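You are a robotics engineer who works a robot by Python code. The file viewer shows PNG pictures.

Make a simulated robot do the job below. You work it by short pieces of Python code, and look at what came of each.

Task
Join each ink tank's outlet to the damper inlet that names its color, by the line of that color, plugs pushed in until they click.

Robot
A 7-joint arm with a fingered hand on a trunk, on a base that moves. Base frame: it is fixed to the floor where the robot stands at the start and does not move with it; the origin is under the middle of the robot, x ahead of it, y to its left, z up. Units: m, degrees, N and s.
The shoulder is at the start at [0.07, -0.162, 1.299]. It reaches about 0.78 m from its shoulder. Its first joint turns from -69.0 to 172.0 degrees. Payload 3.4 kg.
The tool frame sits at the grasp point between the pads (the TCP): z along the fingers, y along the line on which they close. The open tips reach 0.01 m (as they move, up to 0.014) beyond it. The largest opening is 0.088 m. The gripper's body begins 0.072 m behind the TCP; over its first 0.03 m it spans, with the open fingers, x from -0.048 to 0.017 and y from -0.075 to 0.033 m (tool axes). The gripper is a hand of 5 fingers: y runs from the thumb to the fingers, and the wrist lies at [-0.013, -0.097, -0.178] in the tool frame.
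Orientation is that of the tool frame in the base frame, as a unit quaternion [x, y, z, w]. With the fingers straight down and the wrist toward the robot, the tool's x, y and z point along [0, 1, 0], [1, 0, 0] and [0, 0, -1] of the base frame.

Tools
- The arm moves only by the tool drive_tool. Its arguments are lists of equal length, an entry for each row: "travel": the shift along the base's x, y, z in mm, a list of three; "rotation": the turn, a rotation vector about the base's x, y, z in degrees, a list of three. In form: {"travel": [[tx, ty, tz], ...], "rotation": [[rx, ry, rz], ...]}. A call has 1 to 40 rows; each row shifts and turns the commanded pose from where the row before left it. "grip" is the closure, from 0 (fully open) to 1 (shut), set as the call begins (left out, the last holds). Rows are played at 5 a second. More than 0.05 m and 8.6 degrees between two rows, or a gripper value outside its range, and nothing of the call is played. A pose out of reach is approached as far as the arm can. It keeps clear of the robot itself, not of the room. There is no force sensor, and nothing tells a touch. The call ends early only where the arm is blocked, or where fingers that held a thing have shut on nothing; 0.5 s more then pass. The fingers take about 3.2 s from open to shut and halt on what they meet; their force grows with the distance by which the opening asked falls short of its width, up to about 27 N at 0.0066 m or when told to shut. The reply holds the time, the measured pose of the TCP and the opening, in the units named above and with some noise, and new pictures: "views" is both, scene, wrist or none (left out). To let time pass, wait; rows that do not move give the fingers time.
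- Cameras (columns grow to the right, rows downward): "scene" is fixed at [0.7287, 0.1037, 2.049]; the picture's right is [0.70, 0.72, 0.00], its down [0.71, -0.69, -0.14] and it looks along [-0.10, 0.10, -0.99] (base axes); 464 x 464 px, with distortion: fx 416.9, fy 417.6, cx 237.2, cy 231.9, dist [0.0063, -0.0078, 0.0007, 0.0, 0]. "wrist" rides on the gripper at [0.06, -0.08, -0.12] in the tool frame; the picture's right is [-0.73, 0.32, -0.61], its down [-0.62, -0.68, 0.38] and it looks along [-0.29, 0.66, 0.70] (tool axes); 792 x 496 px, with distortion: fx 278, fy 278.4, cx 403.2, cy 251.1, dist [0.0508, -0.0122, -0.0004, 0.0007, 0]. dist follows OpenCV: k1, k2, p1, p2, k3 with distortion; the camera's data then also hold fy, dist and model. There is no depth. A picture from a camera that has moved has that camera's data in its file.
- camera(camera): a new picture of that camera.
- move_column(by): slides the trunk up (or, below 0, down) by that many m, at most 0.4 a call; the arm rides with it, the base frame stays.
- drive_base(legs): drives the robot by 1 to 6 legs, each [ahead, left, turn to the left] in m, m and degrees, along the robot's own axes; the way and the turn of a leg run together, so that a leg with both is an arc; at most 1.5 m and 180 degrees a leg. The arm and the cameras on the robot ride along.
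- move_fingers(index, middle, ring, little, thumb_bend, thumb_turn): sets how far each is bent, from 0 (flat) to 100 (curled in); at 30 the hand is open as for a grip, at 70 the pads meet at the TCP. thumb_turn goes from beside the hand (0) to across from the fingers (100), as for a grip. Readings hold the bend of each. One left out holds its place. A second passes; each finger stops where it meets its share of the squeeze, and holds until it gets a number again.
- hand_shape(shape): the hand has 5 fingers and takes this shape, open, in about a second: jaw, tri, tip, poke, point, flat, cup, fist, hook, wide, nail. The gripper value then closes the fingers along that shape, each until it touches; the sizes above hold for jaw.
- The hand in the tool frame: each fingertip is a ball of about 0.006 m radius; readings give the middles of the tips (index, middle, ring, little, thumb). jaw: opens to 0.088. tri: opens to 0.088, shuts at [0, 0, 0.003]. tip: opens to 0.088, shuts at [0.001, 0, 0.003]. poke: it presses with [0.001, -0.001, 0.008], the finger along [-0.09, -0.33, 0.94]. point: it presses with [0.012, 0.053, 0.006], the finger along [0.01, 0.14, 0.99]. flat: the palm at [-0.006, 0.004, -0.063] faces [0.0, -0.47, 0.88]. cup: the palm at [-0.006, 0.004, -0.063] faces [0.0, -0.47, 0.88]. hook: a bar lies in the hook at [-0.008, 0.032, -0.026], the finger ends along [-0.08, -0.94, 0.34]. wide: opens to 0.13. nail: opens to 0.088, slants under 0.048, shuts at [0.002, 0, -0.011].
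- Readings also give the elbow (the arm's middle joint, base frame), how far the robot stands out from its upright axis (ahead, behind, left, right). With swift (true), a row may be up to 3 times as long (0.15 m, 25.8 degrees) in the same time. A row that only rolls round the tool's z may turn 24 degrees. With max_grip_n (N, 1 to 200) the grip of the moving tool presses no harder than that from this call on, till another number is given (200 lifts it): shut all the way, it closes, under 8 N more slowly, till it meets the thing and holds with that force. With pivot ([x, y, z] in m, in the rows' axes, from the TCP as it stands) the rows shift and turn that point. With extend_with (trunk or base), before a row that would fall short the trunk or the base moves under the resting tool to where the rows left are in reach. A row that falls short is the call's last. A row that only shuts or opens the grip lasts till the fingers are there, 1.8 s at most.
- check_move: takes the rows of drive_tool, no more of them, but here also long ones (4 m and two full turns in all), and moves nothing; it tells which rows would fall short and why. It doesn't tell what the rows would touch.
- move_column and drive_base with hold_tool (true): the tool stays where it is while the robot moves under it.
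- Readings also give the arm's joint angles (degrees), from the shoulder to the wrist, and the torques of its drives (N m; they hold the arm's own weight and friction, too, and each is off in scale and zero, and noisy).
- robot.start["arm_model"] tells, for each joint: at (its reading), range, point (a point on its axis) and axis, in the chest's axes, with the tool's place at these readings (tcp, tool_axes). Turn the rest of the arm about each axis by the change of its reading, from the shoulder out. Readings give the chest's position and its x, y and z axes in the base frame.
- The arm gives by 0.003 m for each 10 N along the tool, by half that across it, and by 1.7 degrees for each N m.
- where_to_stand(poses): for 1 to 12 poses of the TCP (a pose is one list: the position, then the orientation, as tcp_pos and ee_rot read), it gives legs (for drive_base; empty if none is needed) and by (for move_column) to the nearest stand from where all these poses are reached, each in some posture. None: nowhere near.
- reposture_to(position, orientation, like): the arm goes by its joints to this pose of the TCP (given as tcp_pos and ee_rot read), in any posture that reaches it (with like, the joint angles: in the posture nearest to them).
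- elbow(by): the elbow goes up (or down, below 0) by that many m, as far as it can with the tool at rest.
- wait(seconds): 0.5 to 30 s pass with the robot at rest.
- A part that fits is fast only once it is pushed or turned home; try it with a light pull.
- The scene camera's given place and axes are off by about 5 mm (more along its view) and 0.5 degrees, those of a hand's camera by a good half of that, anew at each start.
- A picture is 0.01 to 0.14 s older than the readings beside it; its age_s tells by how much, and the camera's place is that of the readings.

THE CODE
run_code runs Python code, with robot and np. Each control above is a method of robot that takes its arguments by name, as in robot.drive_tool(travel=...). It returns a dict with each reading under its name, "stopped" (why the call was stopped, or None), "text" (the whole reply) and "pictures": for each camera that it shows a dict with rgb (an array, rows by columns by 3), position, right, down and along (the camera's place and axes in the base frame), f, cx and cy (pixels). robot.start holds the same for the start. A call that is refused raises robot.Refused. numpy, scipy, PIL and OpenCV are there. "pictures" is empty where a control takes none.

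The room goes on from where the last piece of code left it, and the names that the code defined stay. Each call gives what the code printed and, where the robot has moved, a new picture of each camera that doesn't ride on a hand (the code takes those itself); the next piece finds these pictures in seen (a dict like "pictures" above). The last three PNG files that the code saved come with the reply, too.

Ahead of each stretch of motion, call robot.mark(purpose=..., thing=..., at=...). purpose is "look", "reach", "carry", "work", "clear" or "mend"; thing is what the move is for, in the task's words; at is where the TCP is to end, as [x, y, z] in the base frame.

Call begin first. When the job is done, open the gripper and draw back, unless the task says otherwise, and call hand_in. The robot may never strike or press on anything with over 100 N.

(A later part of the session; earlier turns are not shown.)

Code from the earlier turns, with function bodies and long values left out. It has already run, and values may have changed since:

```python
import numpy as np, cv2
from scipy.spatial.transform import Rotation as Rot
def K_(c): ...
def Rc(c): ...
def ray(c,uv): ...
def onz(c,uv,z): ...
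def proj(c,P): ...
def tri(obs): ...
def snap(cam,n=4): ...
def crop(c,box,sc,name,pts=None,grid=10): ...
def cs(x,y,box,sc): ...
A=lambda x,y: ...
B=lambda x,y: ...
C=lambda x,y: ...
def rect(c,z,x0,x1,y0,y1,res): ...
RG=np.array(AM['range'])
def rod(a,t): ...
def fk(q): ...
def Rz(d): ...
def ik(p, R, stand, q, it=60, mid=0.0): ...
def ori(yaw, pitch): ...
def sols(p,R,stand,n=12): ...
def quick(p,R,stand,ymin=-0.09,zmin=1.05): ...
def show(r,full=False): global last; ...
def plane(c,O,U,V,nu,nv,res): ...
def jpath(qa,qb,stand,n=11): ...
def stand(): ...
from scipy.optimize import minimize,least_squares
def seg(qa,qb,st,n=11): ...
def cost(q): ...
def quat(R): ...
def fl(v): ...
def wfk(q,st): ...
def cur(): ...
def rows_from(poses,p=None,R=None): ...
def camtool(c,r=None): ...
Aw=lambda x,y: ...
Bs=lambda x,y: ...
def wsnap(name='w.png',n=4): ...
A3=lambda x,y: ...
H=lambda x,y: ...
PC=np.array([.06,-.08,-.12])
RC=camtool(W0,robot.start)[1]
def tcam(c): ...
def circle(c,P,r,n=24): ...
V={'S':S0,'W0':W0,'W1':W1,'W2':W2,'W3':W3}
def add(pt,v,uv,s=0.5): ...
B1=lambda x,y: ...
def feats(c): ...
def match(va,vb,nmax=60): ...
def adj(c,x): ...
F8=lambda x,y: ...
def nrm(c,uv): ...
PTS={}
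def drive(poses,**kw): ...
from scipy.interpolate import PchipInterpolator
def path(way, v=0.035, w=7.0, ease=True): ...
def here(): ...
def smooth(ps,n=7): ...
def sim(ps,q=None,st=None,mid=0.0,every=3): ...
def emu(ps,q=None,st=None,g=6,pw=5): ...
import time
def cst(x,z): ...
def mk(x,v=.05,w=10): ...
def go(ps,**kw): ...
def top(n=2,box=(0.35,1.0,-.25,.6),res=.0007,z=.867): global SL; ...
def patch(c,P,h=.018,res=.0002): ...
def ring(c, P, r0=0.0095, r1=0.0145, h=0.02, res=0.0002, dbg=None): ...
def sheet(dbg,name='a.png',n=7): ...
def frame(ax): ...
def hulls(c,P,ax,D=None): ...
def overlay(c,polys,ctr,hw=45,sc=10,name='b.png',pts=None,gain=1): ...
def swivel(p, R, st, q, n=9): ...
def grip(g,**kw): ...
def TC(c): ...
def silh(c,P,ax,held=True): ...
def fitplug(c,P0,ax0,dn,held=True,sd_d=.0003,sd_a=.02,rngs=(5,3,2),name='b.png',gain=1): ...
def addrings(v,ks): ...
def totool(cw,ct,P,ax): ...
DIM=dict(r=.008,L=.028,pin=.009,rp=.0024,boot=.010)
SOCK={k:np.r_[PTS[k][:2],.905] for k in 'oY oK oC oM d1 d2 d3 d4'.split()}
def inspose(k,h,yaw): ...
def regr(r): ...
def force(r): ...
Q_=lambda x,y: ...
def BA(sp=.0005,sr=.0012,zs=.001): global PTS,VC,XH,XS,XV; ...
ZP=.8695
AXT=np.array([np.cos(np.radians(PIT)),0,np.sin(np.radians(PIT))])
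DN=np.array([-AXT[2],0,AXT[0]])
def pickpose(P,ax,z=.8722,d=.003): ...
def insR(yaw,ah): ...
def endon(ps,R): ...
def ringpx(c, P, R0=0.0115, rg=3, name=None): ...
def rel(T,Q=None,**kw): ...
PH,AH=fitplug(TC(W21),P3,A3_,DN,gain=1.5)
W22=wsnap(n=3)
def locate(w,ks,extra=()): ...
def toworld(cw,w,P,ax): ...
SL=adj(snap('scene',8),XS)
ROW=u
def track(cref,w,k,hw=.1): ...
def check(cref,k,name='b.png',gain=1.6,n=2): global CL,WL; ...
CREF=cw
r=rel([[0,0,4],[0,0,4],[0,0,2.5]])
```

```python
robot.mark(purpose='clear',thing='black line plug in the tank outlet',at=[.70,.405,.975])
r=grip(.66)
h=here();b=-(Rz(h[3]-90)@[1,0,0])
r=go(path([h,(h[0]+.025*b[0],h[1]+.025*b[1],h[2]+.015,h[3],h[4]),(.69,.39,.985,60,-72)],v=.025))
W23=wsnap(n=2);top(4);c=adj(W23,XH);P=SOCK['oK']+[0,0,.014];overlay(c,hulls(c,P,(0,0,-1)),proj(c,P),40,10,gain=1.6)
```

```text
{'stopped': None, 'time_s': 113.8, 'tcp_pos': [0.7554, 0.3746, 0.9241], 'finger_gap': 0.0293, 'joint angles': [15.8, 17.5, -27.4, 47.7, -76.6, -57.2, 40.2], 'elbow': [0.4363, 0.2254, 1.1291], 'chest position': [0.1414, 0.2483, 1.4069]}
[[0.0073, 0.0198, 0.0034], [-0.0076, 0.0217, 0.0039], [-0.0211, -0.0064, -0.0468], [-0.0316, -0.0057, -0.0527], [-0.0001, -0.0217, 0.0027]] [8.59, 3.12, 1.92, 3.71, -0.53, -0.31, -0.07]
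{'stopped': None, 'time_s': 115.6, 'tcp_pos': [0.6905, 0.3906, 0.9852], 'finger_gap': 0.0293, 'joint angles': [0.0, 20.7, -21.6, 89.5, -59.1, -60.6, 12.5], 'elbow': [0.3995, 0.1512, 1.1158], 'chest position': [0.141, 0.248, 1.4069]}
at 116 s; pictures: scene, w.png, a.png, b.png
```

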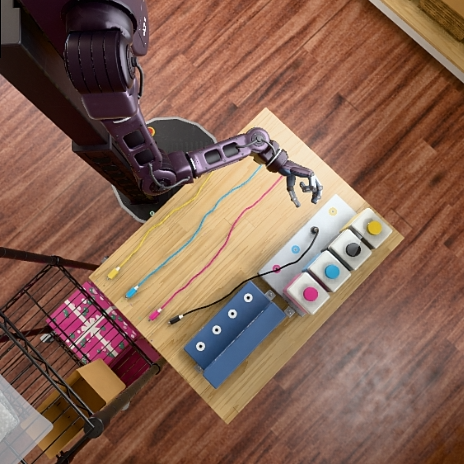

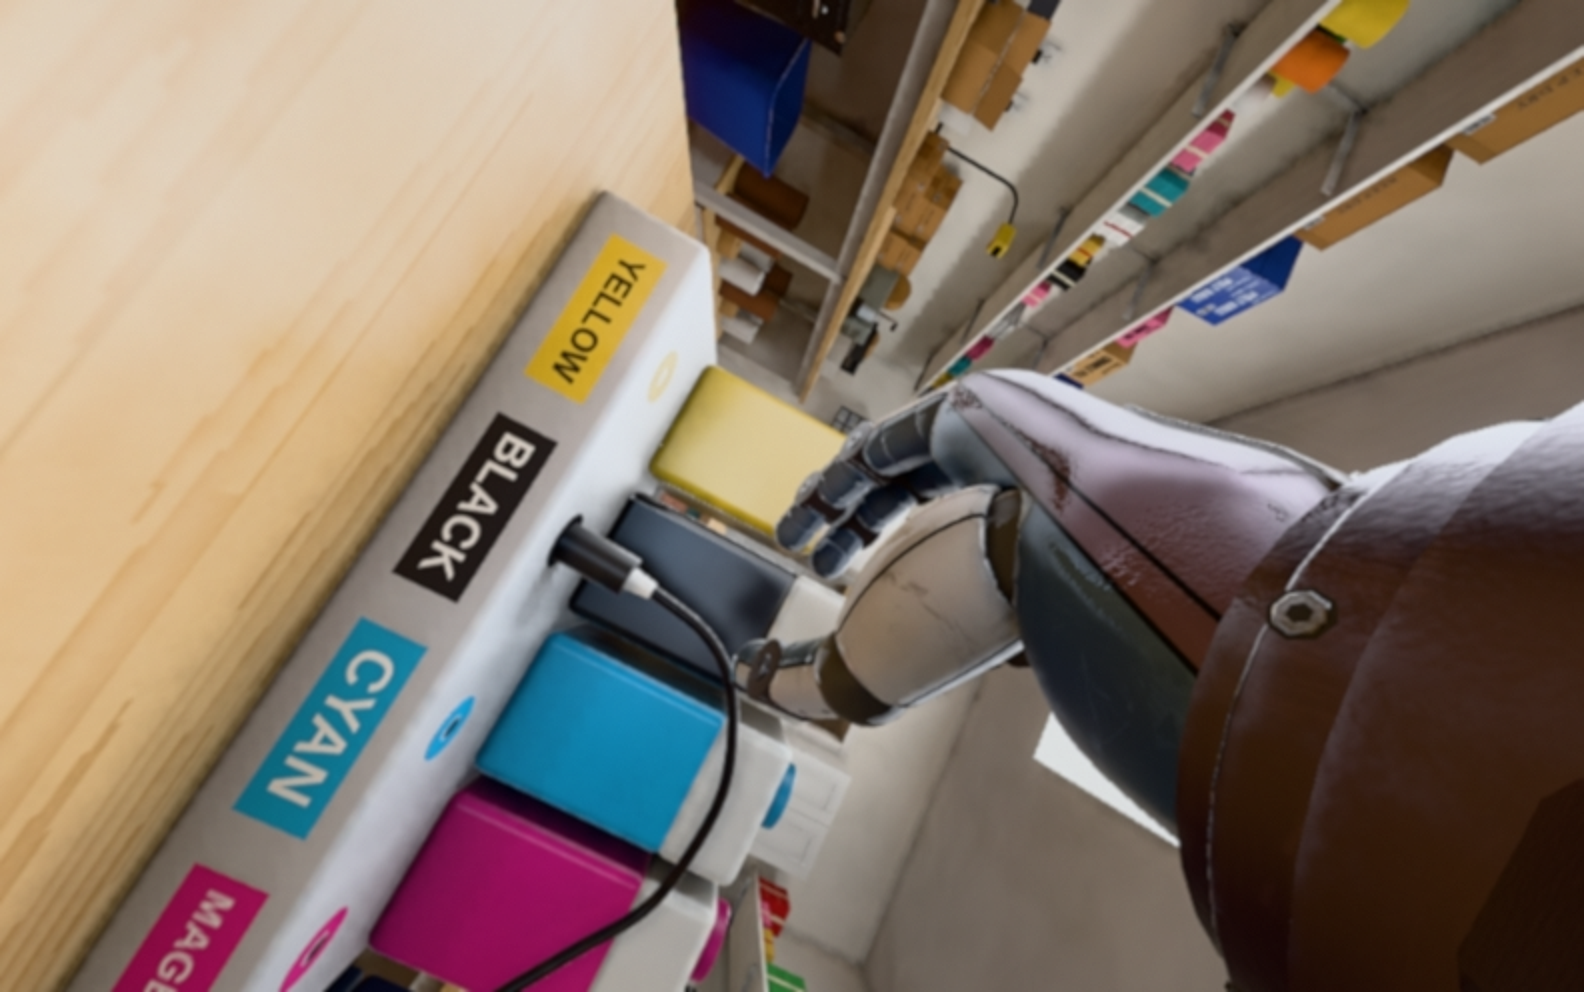

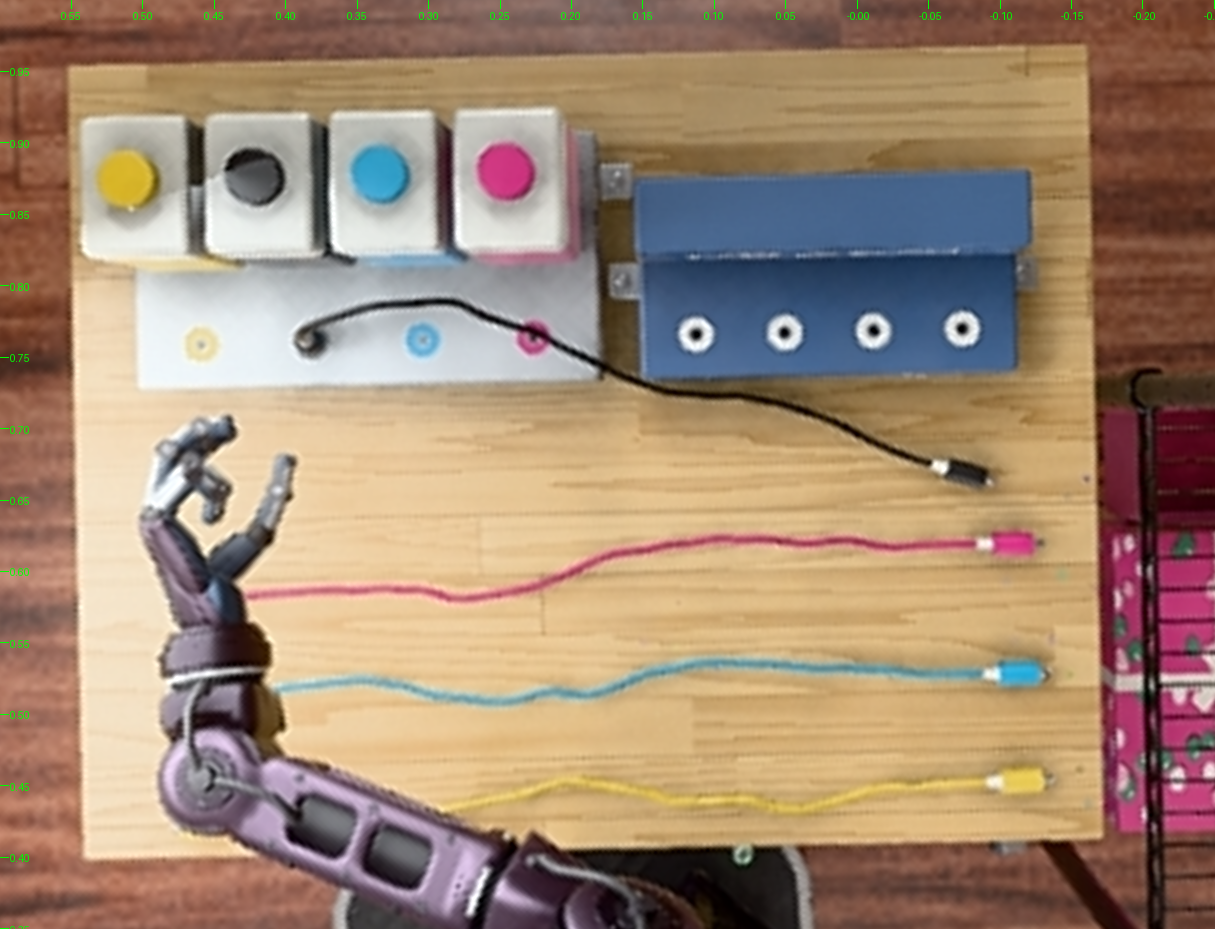

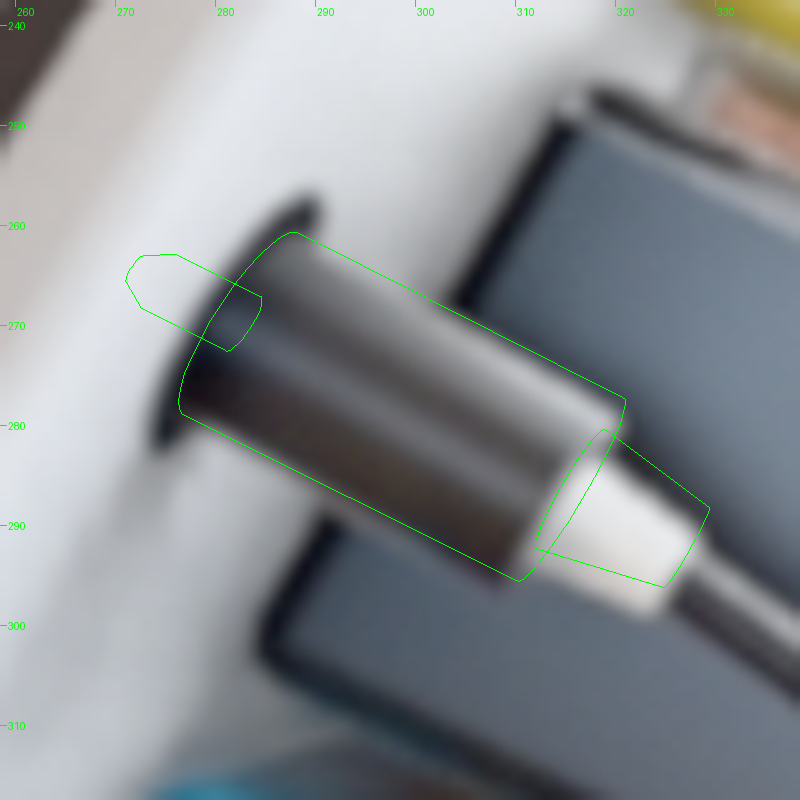

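```python
def topz(P,h=.04,n=6,name='a.png',z=None):
    global SL
    SL=adj(snap('scene',n),XS);rect(SL,z or ZP,P[0]-h,P[0]+h,P[1]-h,P[1]+h,h/400).save(name)
topz((.67,-.07))
st=stand()
for y in (.248,.2,.17,.14):
    for yaw in (164,172,180):
        print(y,yaw,[int(quick((.668,-.073,.8725),ori(yaw,10),(st[0],y,st[2],z))[0]) for z in (1.12,1.16,1.2,1.24,1.28,1.32)],[int(quick((.66,-.07,.91),ori(yaw,10),(st[0],y,st[2],z))[0]) for z in (1.12,1.16,1.2,1.24,1.28,1.32)])
s2=(st[0],.15,st[2],1.25)
for q,pts in sols((.668,-.073,.8725),ori(167,10),s2,25): print(q.round(0),pts[3].round(2))
print('d1')
for q,pts in sols((.764,.115,.925),ori(90,-80),s2,25): print(q.round(0),pts[3].round(2))
```

```text
0.248 164 [88, 86, 85, 87, 180, 180] [88, 85, 83, 82, 83, 180]
0.248 172 [83, 81, 80, 81, 180, 180] [84, 81, 79, 77, 78, 81]
0.248 180 [79, 76, 75, 75, 78, 180] [80, 76, 74, 73, 73, 74]
0.2 164 [83, 80, 79, 79, 81, 180] [84, 80, 78, 76, 76, 78]
0.2 172 [79, 77, 75, 75, 76, 180] [80, 77, 74, 73, 72, 73]
0.2 180 [75, 73, 71, 71, 71, 75] [77, 73, 71, 69, 68, 69]
0.17 164 [80, 77, 76, 76, 77, 180] [81, 78, 75, 73, 73, 74]
0.17 172 [77, 75, 73, 72, 73, 77] [79, 75, 72, 71, 70, 70]
0.17 180 [74, 71, 69, 68, 69, 72] [76, 72, 69, 67, 66, 67]
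0.14 164 [78, 75, 74, 73, 74, 77] [80, 76, 73, 71, 70, 71]
0.14 172 [76, 73, 71, 70, 71, 73] [77, 74, 71, 69, 68, 68]
0.14 180 [73, 70, 68, 67, 67, 69] [75, 71, 68, 66, 65, 65]
d1
[-21.  16.  43. 101. -93.  27.  35.] [ 0.33 -0.03  0.97]
[ 161.   95.  135.  101.  110.   61. -107.] [ 0.55 -0.09  1.2 ]
[ -3.  86. -63. 101. -69. -62.  74.] [ 0.55 -0.09  1.2 ]
[-36.  36.  25. 101.  29.   3. -70.] [ 0.38 -0.12  1.04]
[161.  95. 135. 101. -70. -61.  73.] [ 0.55 -0.09  1.2 ]
[-40.  44.  20. 102. -99. -12.  65.] [ 0.4  -0.13  1.07]
[-33.  31.  29. 101. -65.   6.  21.] [ 0.36 -0.1   1.02]
at 116 s; pictures: a.png
```

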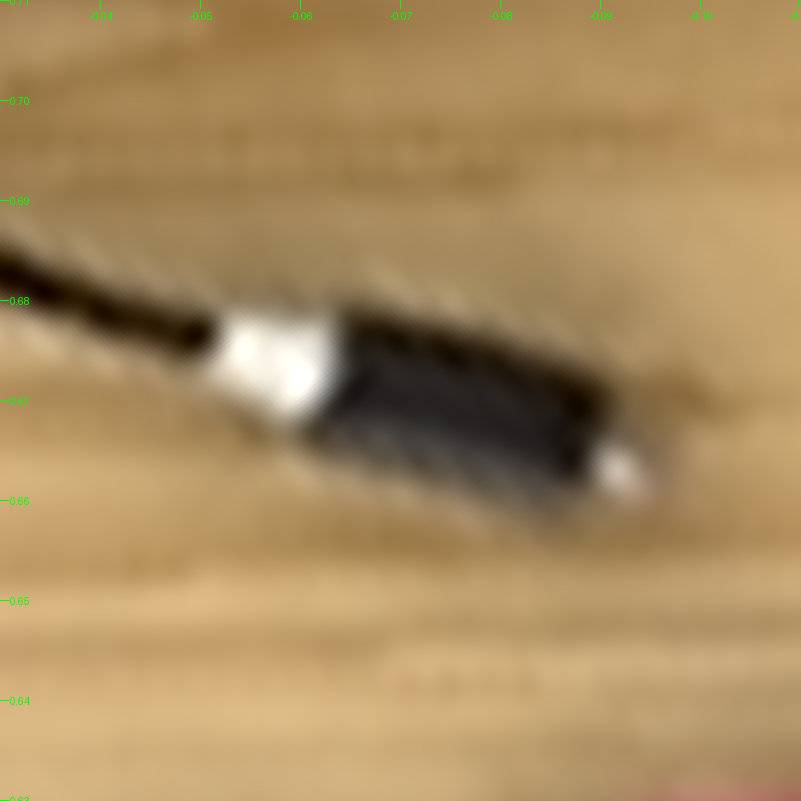

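```python
def bestq(p,R,st,seeds,m=4):
    B=Rz(st[2]);o=np.array([st[0],st[1],st[3]]);pc=B.T@(np.array(p)-o);Rc_=B.T@R;out=[]
    def f(q):
        pp,RR,_,_=fk(q);return np.r_[(pp-pc)*1000,250*Rot.from_matrix(RR@Rc_.T).as_rotvec(),q[5]*.02]
    def J(q):
        pp,RR,pts,axs=fk(q);return np.r_[np.radians(np.r_[1000*np.cross(axs,pp-pts).T,250*axs.T]),[[0,0,0,0,0,.02,0]]]
    lo=RG[:,0]+m;hi=RG[:,1]-m;lo[5]=-120;hi[5]=120
    for s in seeds:
        r_=least_squares(f,np.clip(s,lo+1,hi-1),J,bounds=(lo,hi),max_nfev=150)
        if np.linalg.norm(r_.fun[:6])<1: out.append(r_.x)
    return min(out,key=lambda q:abs(q[5])) if out else None
SD=[[20,80,-100,50,-84,70,50],[50,70,-135,50,-90,70,40],[130,70,135,50,-90,70,40],[0,95,-85,50,-90,70,40]]
for y,h_ in [(.248,50),(.21,50),(.17,50),(.21,60),(.17,60),(.13,60),(.13,68)]:
    for z in (1.22,1.26,1.3):
        qs=[bestq((.6685,-.0725,.8725),ori(yaw,10),(st[0],y,h_,z),SD) for yaw in (166,174)]
        print(y,h_,z,[None if q is None else q.round(0) for q in qs])
```

```text
0.248 50 1.22 [array([  74.,   85., -143.,   40.,  -38.,   89.,    3.]), array([  83.,   88., -143.,   47.,  -51.,   88.,    3.])]
0.248 50 1.26 [array([  48.,   74., -143.,   24.,  -12.,   89.,   -7.]), array([  59.,   78., -143.,   36.,  -28.,   83.,   -7.])]
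0.248 50 1.3 [None, None]
0.21 50 1.22 [array([  88.,   89., -143.,   51.,  -50.,   89.,   15.]), array([-62., 102., -15.,  56., -32.,  78.,   3.])]
0.21 50 1.26 [array([  67.,   79., -143.,   41.,  -29.,   83.,    5.]), array([  72.,   81., -143.,   47.,  -40.,   80.,    4.])]
0.21 50 1.3 [array([  44.,   67., -143.,   23.,   -8.,   87.,   -3.]), array([  54.,   71., -143.,   34.,  -21.,   80.,   -4.])]
0.17 50 1.22 [array([  96.,   90., -143.,   59.,  -55.,   89.,   24.]), array([-62., 108., -18.,  63., -26.,  74.,   6.])]
0.17 50 1.26 [array([  77.,   80., -143.,   51.,  -38.,   81.,   15.]), array([  80.,   81., -143.,   55.,  -46.,   80.,   14.])]
0.17 50 1.3 [array([  60.,   71., -143.,   39.,  -21.,   79.,    6.]), array([  64.,   72., -143.,   45.,  -30.,   76.,    5.])]
0.21 60 1.22 [array([-62.,  95., -35.,  46.,  -9.,  81.,  -6.]), array([111.,  79., 143.,  52.,  -3.,  75., -15.])]
0.21 60 1.26 [array([  40.,   81., -143.,   35.,   -3.,   83.,   -8.]), array([  50.,   85., -143.,   43.,  -18.,   77.,   -8.])]
0.21 60 1.3 [None, array([  25.,   73., -135.,   26.,    0.,   82.,  -14.])]
0.17 60 1.22 [array([115.,  77., 142.,  56.,  -0.,  76.,  -6.]), array([114.,  73., 140.,  61.,  -0.,  71., -12.])]
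0.17 60 1.26 [array([  61.,   87., -143.,   48.,  -23.,   78.,    5.]), array([  68.,   89., -143.,   53.,  -35.,   76.,    5.])]
0.17 60 1.3 [array([  39.,   75., -143.,   34.,   -0.,   80.,   -4.]), array([  47.,   77., -143.,   41.,  -12.,   75.,   -5.])]
0.13 60 1.22 [array([-62., 108., -38.,  63.,   0.,  72.,  -2.]), array([116.,  68., 141.,  67.,   0.,  69.,  -8.])]
0.13 60 1.26 [array([  74.,   89., -143.,   56.,  -35.,   77.,   16.]), array([-62.,  94., -11.,  60., -36.,  74.,  12.])]
0.13 60 1.3 [array([  54.,   78., -143.,   45.,  -14.,   75.,    5.]), array([  59.,   80., -143.,   50.,  -24.,   72.,    5.])]
0.13 68 1.22 [array([-39.,  99., -63.,  60.,   0.,  74.,  -5.]), array([-49., 102., -56.,  64.,   0.,  70., -11.])]
0.13 68 1.26 [array([-62.,  90., -30.,  52., -12.,  75.,   2.]), array([-62.,  94., -33.,  56., -13.,  71.,  -3.])]
0.13 68 1.3 [array([  22.,   80., -124.,   40.,    0.,   77.,   -3.]), array([  40.,   80., -143.,   46.,   -3.,   72.,   -7.])]
at 116 s; pictures: none, as the robot has not moved
```

```python
robot.mark(purpose='reach',thing='second plug of the black line',at=[.6685,-.0725,.8725])
d=Rz(-49.9-8)@np.array([0,-.113,0])*1.003
r=robot.drive_base(legs=[[float(d[0]),float(d[1]),16]]);show(r);st=stand();print(st)
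qn=np.array(last['joint angles'])
for seed in ([10,85,-110,50,0,75,0],[-20,88,-80,50,0,75,0],[-20,88,-65,50,-20,75,0]):
    q,e,pts=ik((.6685,-.0725,1.025),ori(165,10),st,seed);print(q,e,pts[3],seg(qn,q,st)[:5])
    print(ik((.6685,-.0725,.9925),ori(165,10),st,q)[:2])
jpath(qn,q,st)
ps=path([here(),(.64,.28,1.02,95,-50),(.655,.08,1.03,135,-15),(.6685,-.0725,1.025,165,10)],v=.045,w=8)
print(len(ps),robot.check_move(**rows_from(ps+[((.6685,-.0725,.9925),ori(165,10))]))['text'])
```

```text
{'stopped': None, 'time_s': 117.3, 'tcp_pos': [0.6301, 0.4232, 0.9858], 'finger_gap': 0.0293, 'joint angles': [0.0, 20.7, -21.6, 89.4, -59.2, -60.6, 12.6], 'elbow': [0.4172, 0.1176, 1.1142], 'chest position': [0.1409, 0.1351, 1.4053]}
(0.1409, 0.1351, np.float64(65.69545073406327), 1.4053)
[  20.7407   91.5782 -105.2774   53.3497  -18.8063   75.742     6.3038] 0.00018230617487850683 [0.5989 0.0048 1.3849] (np.float64(0.7321883886170901), np.float64(0.16929016613405565), np.float64(0.15423066241597738), np.float64(0.004818577572999361), np.float64(0.4951326357224355))
(array([  18.3234,   84.3605, -108.1104,   44.9547,  -13.1253,   76.4011,
          3.229 ]), np.float64(0.0001276755812688919))
[-12.3681  91.5828 -74.1614  53.3514 -16.6465  75.4193   5.2677] 0.00018065529027783895 [0.6005 0.0083 1.3852] (np.float64(0.6949399462755341), np.float64(0.1883425200975651), np.float64(0.16997909231550246), np.float64(0.006286598790360115), np.float64(0.4794948061046435))
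(array([-10.496 ,  84.3602, -71.9617,  44.9493, -21.1213,  77.3785,
         6.4697]), np.float64(0.00012012014296815402))
[-21.1712  91.6173 -65.8897  53.2584 -16.0544  75.3949   4.966 ] 4.652375727799671e-06 [0.6009 0.0093 1.385 ] (np.float64(0.6901200653465746), np.float64(0.1903278780946058), np.float64(0.17242264525460194), np.float64(1.791878795476265e-05), np.float64(0.48003159333460843))
(array([-18.0747,  84.0433, -62.2196,  44.9642, -23.4633,  77.7378,
         7.3976]), np.float64(0.00015461682700279117))
0.0 [0.63 0.42 0.98] E [0.42 0.12 1.11] W [0.45 0.37 1.05] z [ 0.9 -0.2 -0.3]
0.1 [0.63 0.42 0.94] E [0.44 0.09 1.13] W [0.47 0.33 1.02] z [ 0.9 -0.  -0.3]
0.2 [0.62 0.4  0.9 ] E [0.47 0.07 1.14] W [0.49 0.29 1.  ] z [ 0.9  0.2 -0.4]
0.3 [0.62 0.36 0.86] E [0.49 0.05 1.16] W [0.52 0.24 0.99] z [ 0.8  0.3 -0.5]
0.4 [0.62 0.3  0.83] E [0.51 0.03 1.19] W [0.55 0.19 0.98] z [ 0.7  0.3 -0.6]
0.5 [0.62 0.23 0.81] E [0.53 0.02 1.22] W [0.59 0.14 0.99] z [ 0.6  0.3 -0.8]
0.6 [0.62 0.16 0.82] E [0.55 0.01 1.25] W [0.63 0.09 1.01] z [ 0.4  0.2 -0.9]
0.7 [0.63 0.08 0.84] E [0.57 0.   1.28] W [0.67 0.04 1.04] z [ 0.3  0.1 -0.9]
0.8 [0.64 0.02 0.89] E [0.58 0.   1.31] W [0.7  0.   1.08] z [ 0.2  0.  -1. ]
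0.9 [ 0.65 -0.04  0.95] E [0.59 0.   1.35] W [ 0.74 -0.03  1.13] z [ 0.1 -0.1 -1. ]
1.0 [ 0.67 -0.07  1.03] E [0.6  0.01 1.38] W [ 0.77 -0.06  1.2 ] z [-0.  -0.2 -1. ]
18 would fall short: row 16, 17, 18, 19 (row 16: joint 1, 7 at its end (1 is at the shoulder); short by 0.02 m and 5.0 degrees; another posture of the arm reaches the last pose; with extend_with the robot looks for a place from which the rows are in reach)
fingertips at the last pose, as now bent (base frame): [[0.648, -0.074, 0.99], [0.651, -0.059, 0.987], [0.683, -0.046, 1.035], [0.687, -0.035, 1.038], [0.691, -0.078, 0.989]]
at 117 s; pictures: scene
```

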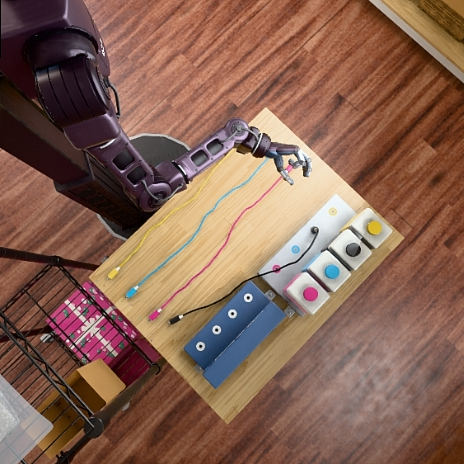

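```python
qg,e,pts=ik((.6685,-.0725,1.025),ori(165,10),st,[10,88,-95,50,-15,75,5])
def midway(qa,qb,st,pm):
    s=least_squares(lambda q:np.r_[(wfk(q,st)[0]-pm)*1000,(q-(qa+qb)/2)*.3,q[5]*1.],(qa+qb)/2,bounds=(RG[:,0]+6,RG[:,1]-6));return s.x
for pm in [(.66,.17,1.02),(.68,.15,1.05),(.66,.12,1.0)]:
    qm=midway(qn,qg,st,np.array(pm));print(qm.round(0),np.round(seg(qn,qm,st)[:5],3),np.round(seg(qm,qg,st)[:5],3))
    qs=PchipInterpolator([0,.5,1],[qn,qm,qg])(np.linspace(0,1,25)[1:]);ps=[wfk(q,st) for q in qs]
    print(robot.check_move(**rows_from(ps))['text'].split('\n')[0])
jpath(qn,qm,st,6);jpath(qm,qg,st,6)
```

```text
[  0. 104. -69. 111. -38.   2.  10.] [0.313 0.034 0.    0.015 0.521] [0.263 0.041 0.036 0.006 0.521]
every row is in reach
[  2. 110. -71. 113. -38.   2.  10.] [0.342 0.042 0.    0.016 0.54 ] [0.241 0.035 0.024 0.005 0.54 ]
every row is in reach
[ -3. 103. -72. 108. -38.   2.  10.] [0.35  0.03  0.025 0.015 0.517] [0.214 0.036 0.021 0.006 0.52 ]
every row is in reach
0.0 [0.63 0.42 0.98] E [0.42 0.12 1.11] W [0.45 0.37 1.05] z [ 0.9 -0.2 -0.3]
0.2 [0.64 0.44 0.99] E [0.49 0.08 1.15] W [0.48 0.32 1.05] z [ 1.   0.1 -0.2]
0.4 [0.64 0.41 0.98] E [0.54 0.05 1.21] W [0.52 0.27 1.06] z [ 0.9  0.4 -0.2]
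0.6 [0.64 0.35 0.96] E [0.58 0.03 1.28] W [0.56 0.21 1.09] z [ 0.8  0.5 -0.4]
0.8 [0.65 0.25 0.96] E [0.6  0.02 1.36] W [0.6  0.14 1.13] z [ 0.7  0.5 -0.6]
1.0 [0.66 0.12 1.  ] E [0.6  0.02 1.45] W [0.63 0.08 1.19] z [ 0.6  0.3 -0.8]
0.0 [0.66 0.12 1.  ] E [0.6  0.02 1.45] W [0.63 0.08 1.19] z [ 0.6  0.3 -0.8]
0.2 [0.67 0.06 0.98] E [0.6  0.01 1.44] W [0.67 0.05 1.18] z [ 0.5  0.1 -0.9]
0.4 [0.67 0.01 0.98] E [0.6  0.01 1.42] W [0.7  0.02 1.18] z [ 0.4  0.  -0.9]
0.6 [ 0.67 -0.03  0.99] E [0.6  0.01 1.41] W [ 0.73 -0.01  1.18] z [ 0.2 -0.1 -1. ]
0.8 [ 0.67 -0.06  1.  ] E [0.6  0.01 1.4 ] W [ 0.75 -0.03  1.19] z [ 0.1 -0.2 -1. ]
1.0 [ 0.67 -0.07  1.03] E [0.6  0.01 1.38] W [ 0.77 -0.06  1.2 ] z [-0.  -0.2 -1. ]
at 117 s; pictures: scene
```

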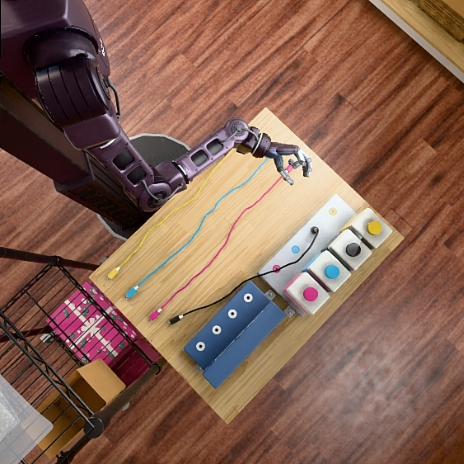

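```python
def jrows(qs,st,v=.042,w=7.5):
    Qd=PchipInterpolator(np.linspace(0,1,len(qs)),qs)(np.linspace(0,1,150));D=[wfk(q,st) for q in Qd]
    S=np.r_[0,np.cumsum([max(np.linalg.norm(a[0]-b[0])/v,np.degrees(Rot.from_matrix(a[1]@b[1].T).magnitude())/w) for a,b in zip(D,D[1:])])];n=1
    while True:
        sp=np.minimum(1,np.minimum(np.arange(1,n+1),np.arange(n,0,-1))/3.)
        if sp.sum()>=S[-1]: break
        n+=1
    u=np.cumsum(sp)/sp.sum()*S[-1];return [wfk(np.array([np.interp(x,S,Qd[:,i]) for i in range(7)]),st) for x in u]
qm=midway(qn,qg,st,np.array((.66,.17,1.02)));ps=jrows([qn,qm,qg],st)
c=robot.check_move(**rows_from(ps+[((.6685,-.0725,.9925),ori(165,10))]))['text'];print(len(ps),c)
if 'every row' in c:
    r=go(ps,grip=.6)
    W24=wsnap(n=2)
```

```text
26 every row is in reach
fingertips at the last pose, as now bent (base frame): [[0.648, -0.074, 0.99], [0.651, -0.059, 0.987], [0.683, -0.045, 1.035], [0.687, -0.035, 1.038], [0.691, -0.078, 0.989]]
{'stopped': None, 'time_s': 124.1, 'tcp_pos': [0.6694, -0.0703, 1.0243], 'finger_gap': 0.0337, 'joint angles': [13.8, 91.8, -97.7, 54.4, -19.6, 75.0, 7.0], 'elbow': [0.5969, 0.0073, 1.3876], 'chest position': [0.143, 0.134, 1.4076]}
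at 124 s; pictures: scene, w.png
```

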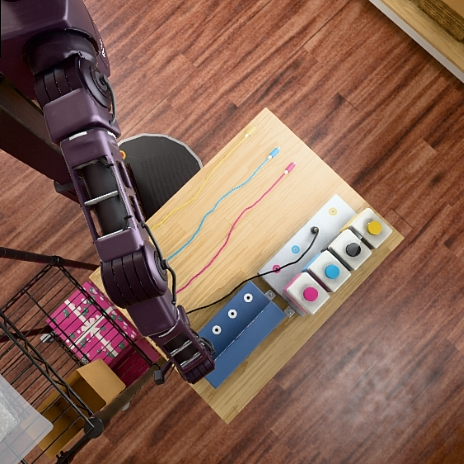

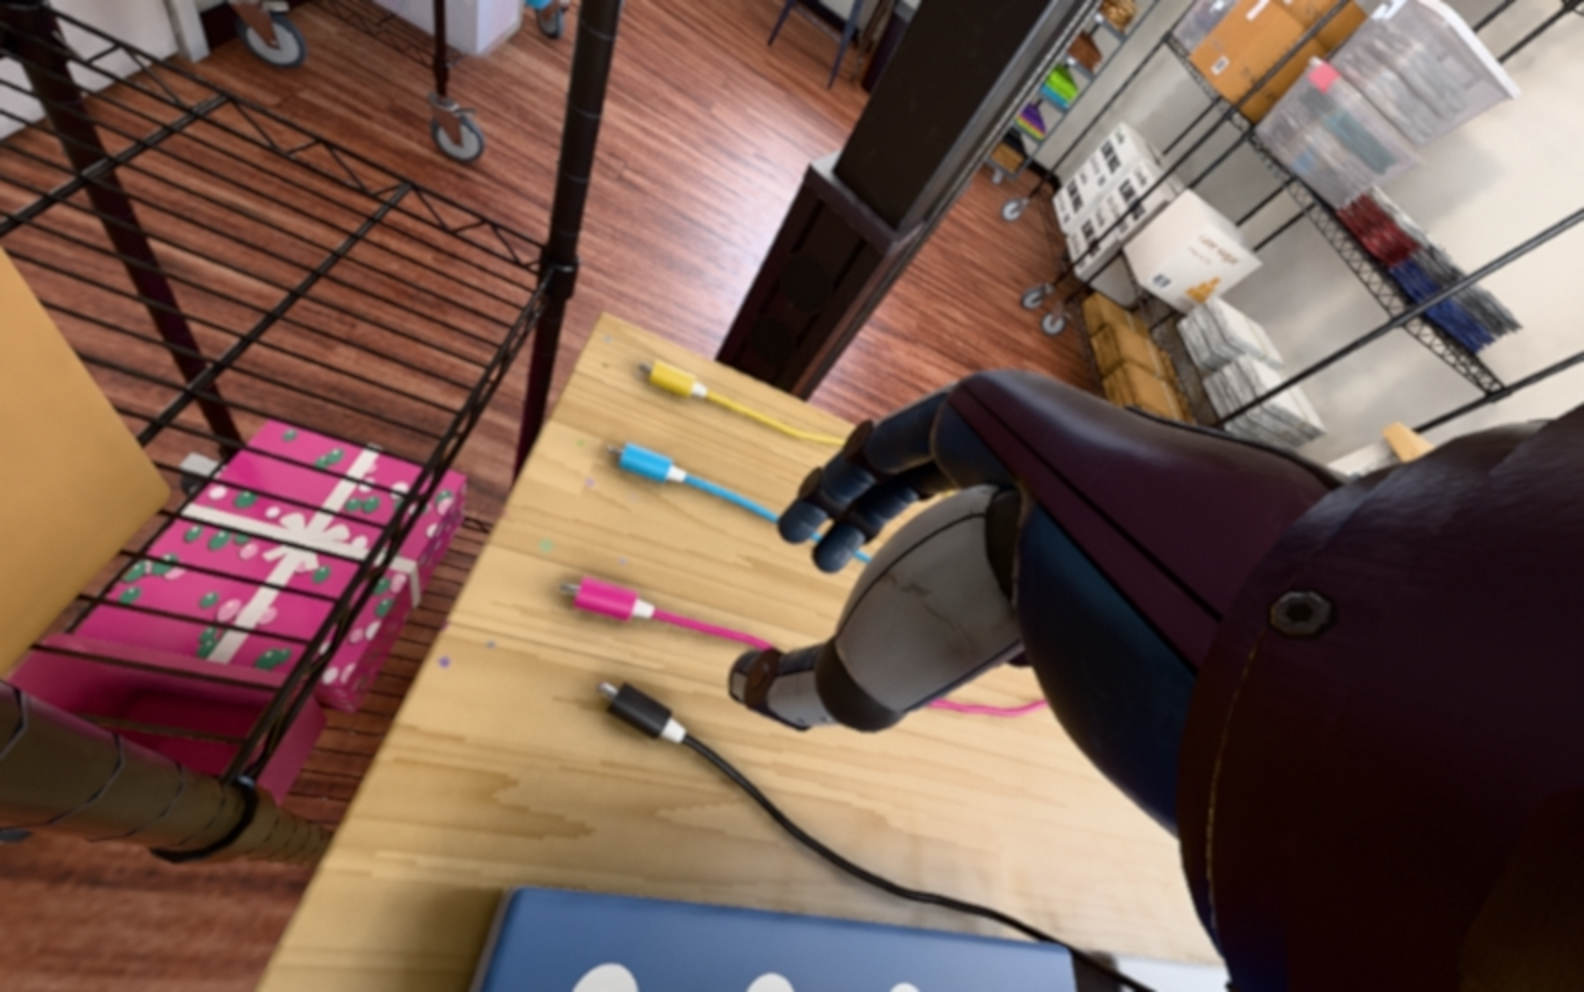

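```python
V['W24']=W24;V['W22']=W22
for k,xy in {'spot2':(546,545),'spot3':(445,661),'spot4':(490,645),'spot1':(622,561)}.items(): add(k,'W24',H(*xy),.5)
add('spot1','W8',H(511,881));add('spot2','W8',H(698,934),.8)
c=adj(W22,XH)
for k in ('oY','oK','oC'): add(k,'W22',ringpx(c,SOCK[k],rg=4)[0],.35)
old=(XH.copy(),XS.copy(),{k:v.copy() for k,v in SOCK.items()})
sd=BA(zs=.003)
for k in ('spot1','spot2','spot3','spot4','pinM'): print(k,PTS[k],sd[k])
print(XV['W24'],XV['W22'])
c=VC['W24'];P=onz(c,H(639,711),ZP);PK,AK=fitplug(c,P,(-.29,-.96,0),(0,0,-1),held=False,rngs=(2,2,1.5))
print('M2',onz(c,H(605,599),ZP),'C2',onz(c,H(645,463),ZP),'Y2',onz(c,H(672,380),ZP))
```

```text
rms 0.6262368385591018 XH [ 0.0004  0.002  -0.003   0.0022  0.002  -0.0044] [0.0003 0.0003 0.0004 0.0009 0.0008 0.0008] XS [ 0.0011  0.0001  0.0005  0.0017 -0.0019  0.0041]
{'oY': array([0.7585, 0.448 , 0.9054]), 'oK': array([0.76  , 0.3731, 0.9055]), 'oC': array([0.7615, 0.2982, 0.9054]), 'oM': array([0.7629, 0.2232, 0.9054]), 'd1': array([0.7658, 0.1133, 0.9055]), 'd2': array([0.767 , 0.0534, 0.9055]), 'd3': array([ 0.7682, -0.0066,  0.9055]), 'd4': array([ 0.7694, -0.0665,  0.9055])}
spot1 [ 0.5931 -0.104   0.8608] [0.0004 0.0004 0.0012]
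spot2 [ 0.598  -0.1426  0.8614] [0.0004 0.0006 0.0011]
spot3 [ 0.6649 -0.1603  0.8617] [0.0004 0.0006 0.001 ]
spot4 [ 0.6534 -0.1469  0.8606] [0.0004 0.0006 0.001 ]
pinM [0.5839 0.4687 0.869 ] [0.0006 0.0005 0.0009]
[-0.     -0.0003  0.0001 -0.0005 -0.     -0.0003] [-0.0007  0.0006  0.0004  0.0003  0.0003  0.0006]
plug [ 0.6695 -0.0739  0.8695] axis [-0.2953 -0.9554 -0.0002] tip [ 0.6627 -0.0959  0.8695] bias [-0.72  0.07] cost 6.9
M2 [ 0.6208 -0.1063  0.8695] C2 [ 0.5307 -0.1107  0.8695] Y2 [ 0.4566 -0.1123  0.8695]
at 124 s; pictures: b.png
```

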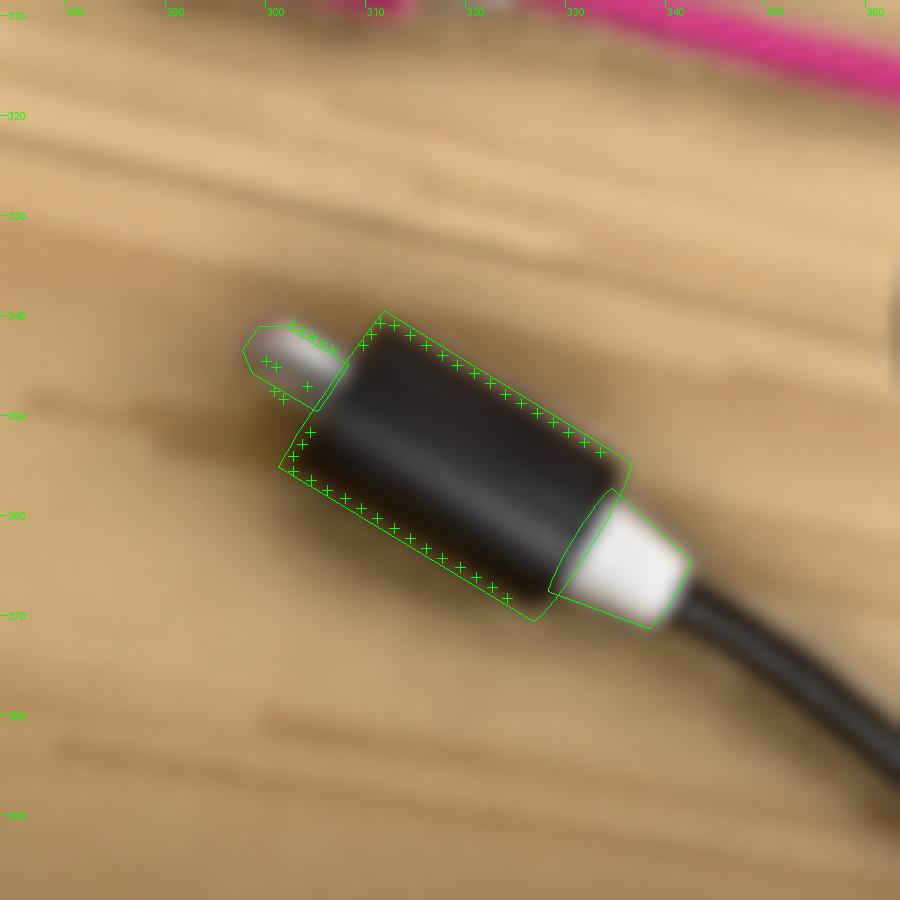

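```python
ZP=.8687;DIM['r']=.0077
def regular():
    global ROW
    for g,sp_ in ((['oY','oK','oC','oM'],.075),(['d1','d2','d3','d4'],.06)):
        X=np.array([SOCK[k] for k in g]);m=X.mean(0);u=X[3]-X[0];u[2]=0;u/=np.linalg.norm(u)
        for i,k in enumerate(g): SOCK[k]=m+(i-1.5)*sp_*u
    ROW=u
regular()
r=robot.move_column(by=-0.12);show(r);time.sleep(.5)
W25=wsnap(n=2);c=adj(W25,XH);PK,AK=fitplug(c,np.r_[PK[:2],ZP],AK,(0,0,-1),rngs=(3,2,1.5),gain=1.6)
def tcpcam(w):
    R=Rc(w).T@RC;return w['position']-R@PC
print(tcpcam(W25),pickpose(PK,AK,.8718,.0035))
```

```text
{'stopped': None, 'time_s': 126.2, 'tcp_pos': [0.6702, -0.0707, 0.9051], 'finger_gap': 0.0337, 'joint angles': [14.8, 92.2, -98.6, 54.5, -19.7, 75.3, 7.0], 'elbow': [0.6006, 0.0075, 1.2677], 'chest position': [0.1425, 0.1338, 1.285]}
plug [ 0.6679 -0.0736  0.8687] axis [-0.2965 -0.955  -0.0063] tip [ 0.6611 -0.0956  0.8685] bias [-0.5   0.71] cost 4.5
[ 0.6691 -0.0694  0.9052] (np.float64(0.6679531220456947), np.float64(-0.06996225406571661), 0.8718, np.float64(162.75441433537944), 10)
at 126 s; pictures: scene, w.png, b.png
```

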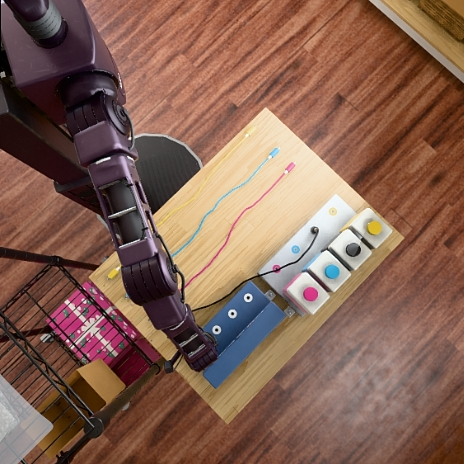

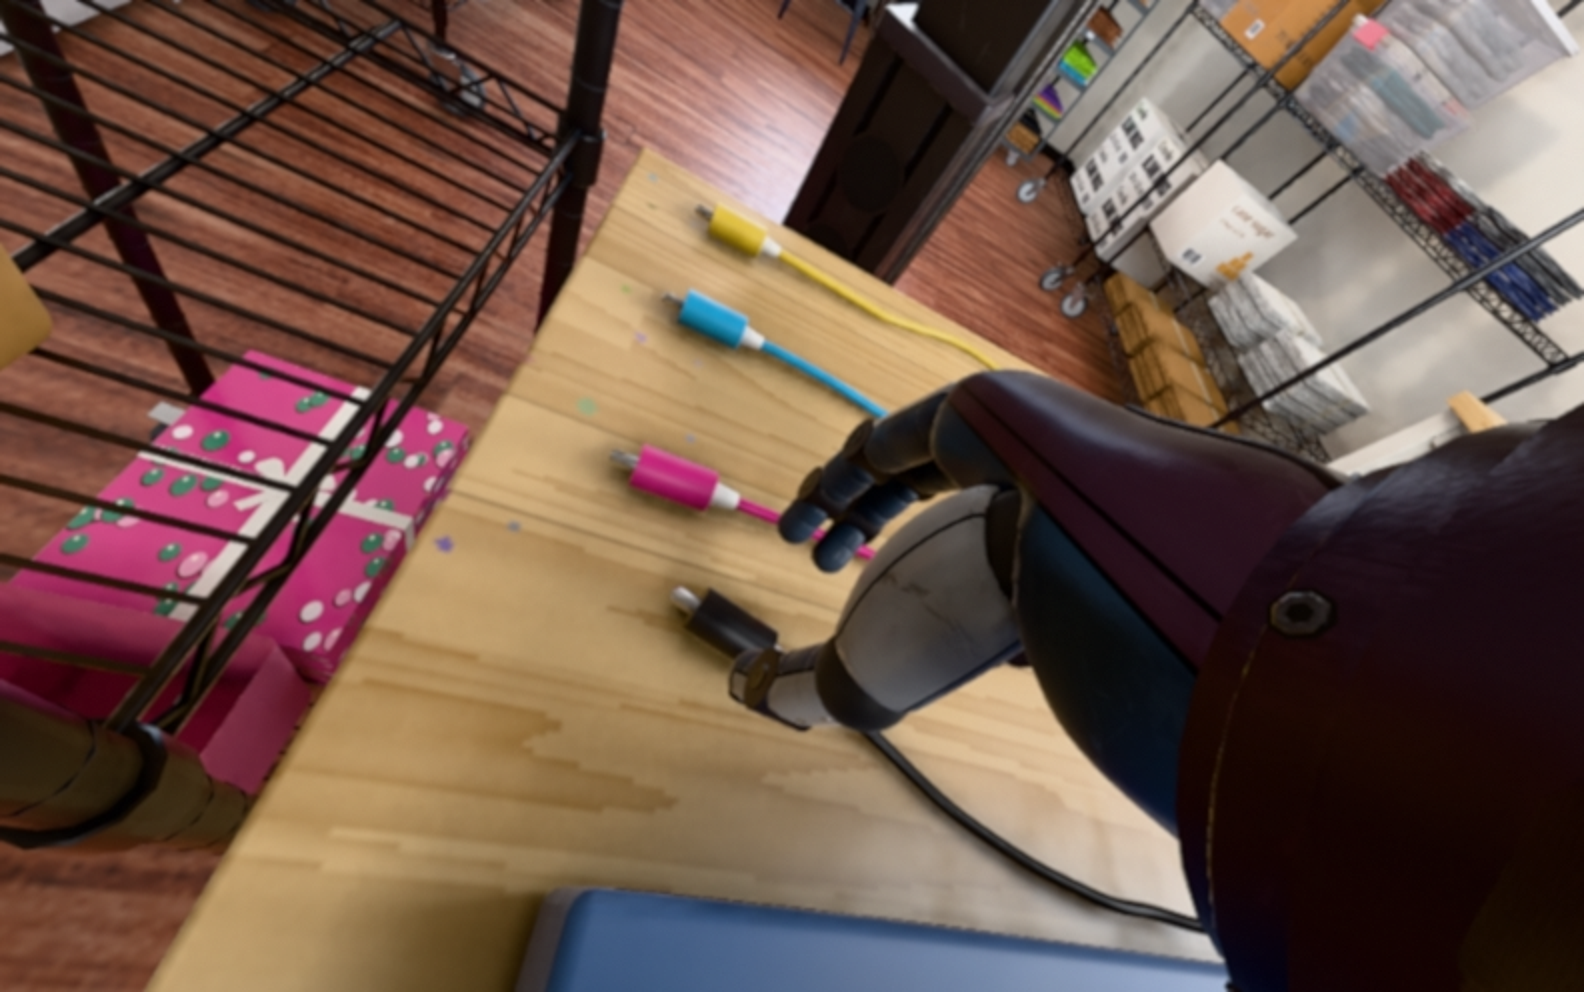

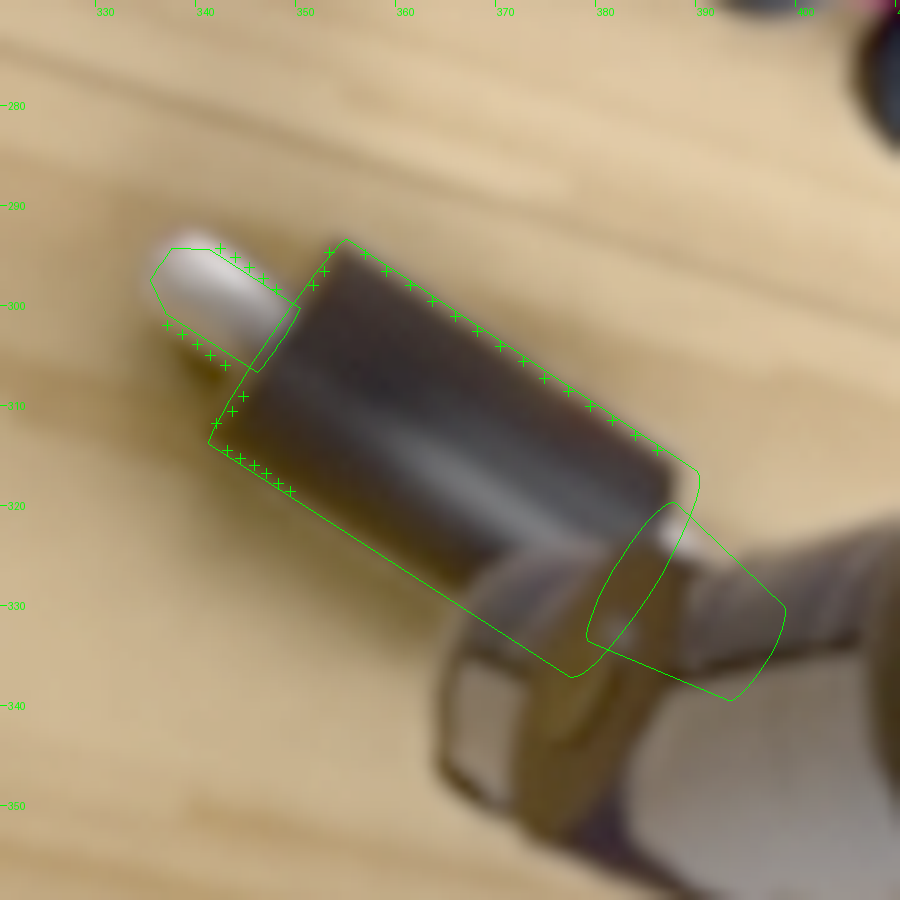

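```python
print(here())
def descend(w,P,ax,z=.8719,d=.0035):
    g=pickpose(P,ax,z,d);t=tcpcam(w);t[2]=(t[2]+last['tcp_pos'][2])/2;D=(np.array(g[:3])-t)*1000
    Rn=Rot.from_matrix([Rc(w).T@RC,cur()[1]]).mean().as_matrix();dr=np.degrees(Rot.from_matrix(ori(*g[3:])@Rn.T).as_rotvec());print(D,dr)
    return rel([[D[0]*.7,D[1]*.7,D[2]*.35],[D[0]*.3,D[1]*.3,D[2]*.43],[0,0,D[2]*.22]],[dr*.6,dr*.4,dr*0])
def closelift(thing,at,back=(0,0),gain=1.5):
    global PH,AH,WG,WH
    z0=last['tcp_pos'][2];r=grip(1.0,max_grip_n=15)
    WG=wsnap(None,n=2);z=np.mean([z0,r['tcp_pos'][2],tcpcam(WG)[2],.8719]);print('z',z,z0,tcpcam(WG))
    P3,A3_=fitplug(TC(WG),.003*AXT+(z-ZP)*DN+[0,-.001,0],AXT,DN,name='c.png',rngs=(4,2,1.5),gain=gain)
    robot.mark(purpose='carry',thing=thing,at=fl(at))
    b=np.r_[back,0];r=rel([[0,0,5],b*.35+[0,0,11],b*.65+[0,0,18]])
    WH=wsnap(None,n=2);PH,AH=fitplug(TC(WH),P3,A3_,DN,rngs=(3,2,1.5),gain=gain)
r=descend(W25,PK,AK)
if r['stopped'] is None and force(r)[1][2]<2.5: closelift('black line plug to the damper inlet BLACK',SOCK['d1']+[-.003,0,.016],(0,6))
```

```text
(np.float64(0.6702), np.float64(-0.0707), np.float64(0.9051), np.float64(165.24197624712667), np.float64(10.05364971187246))
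[ -1.1314  -0.5569 -33.2647] [ 0.0802  0.0652 -2.521 ]
{'stopped': None, 'time_s': 127.3, 'tcp_pos': [0.6687, -0.0717, 0.8718], 'finger_gap': 0.0343, 'joint angles': [11.5, 84.4, -100.7, 44.5, -12.5, 77.1, 4.7], 'elbow': [0.5945, 0.0121, 1.2257], 'chest position': [0.1424, 0.1339, 1.2851]}
F [-0.3 -0.3  1.7]
{'stopped': None, 'time_s': 129.3, 'tcp_pos': [0.6689, -0.0719, 0.8714], 'finger_gap': 0.0094, 'joint angles': [11.5, 84.3, -100.7, 44.4, -12.5, 77.1, 4.7], 'elbow': [0.5945, 0.0121, 1.2257], 'chest position': [0.1425, 0.1339, 1.285]}
[[0.0077, 0.0097, 0.004], [-0.0077, 0.0117, 0.0019], [-0.0208, -0.0063, -0.0491], [-0.03, -0.006, -0.0551], [0.0001, -0.0124, 0.0029]] [0.77, 14.86, 0.47, -2.16, -0.24, 0.42, 0.0]
z 0.8716890424779642 0.8718 [ 0.6699 -0.0692  0.8717]
plug [0.0008 0.0002 0.0032] axis [ 0.9817 -0.0513  0.1833] tip [ 0.0234 -0.001   0.0074] bias [-0.46  0.51] cost 20.2
{'stopped': None, 'time_s': 130.5, 'tcp_pos': [0.6705, -0.0657, 0.9057], 'finger_gap': 0.0091, 'joint angles': [14.2, 92.0, -98.2, 53.9, -17.6, 76.0, 8.4], 'elbow': [0.5971, 0.0082, 1.2691], 'chest position': [0.1427, 0.1338, 1.285]}
F [-0.6 -0.9 -0.6]
plug [ 0.003  -0.0003  0.0036] axis [ 0.9821 -0.052   0.1812] tip [ 0.0256 -0.0015  0.0078] bias [-0.17 -0.78] cost 12.4
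at 131 s; pictures: scene, c.png, b.png
```

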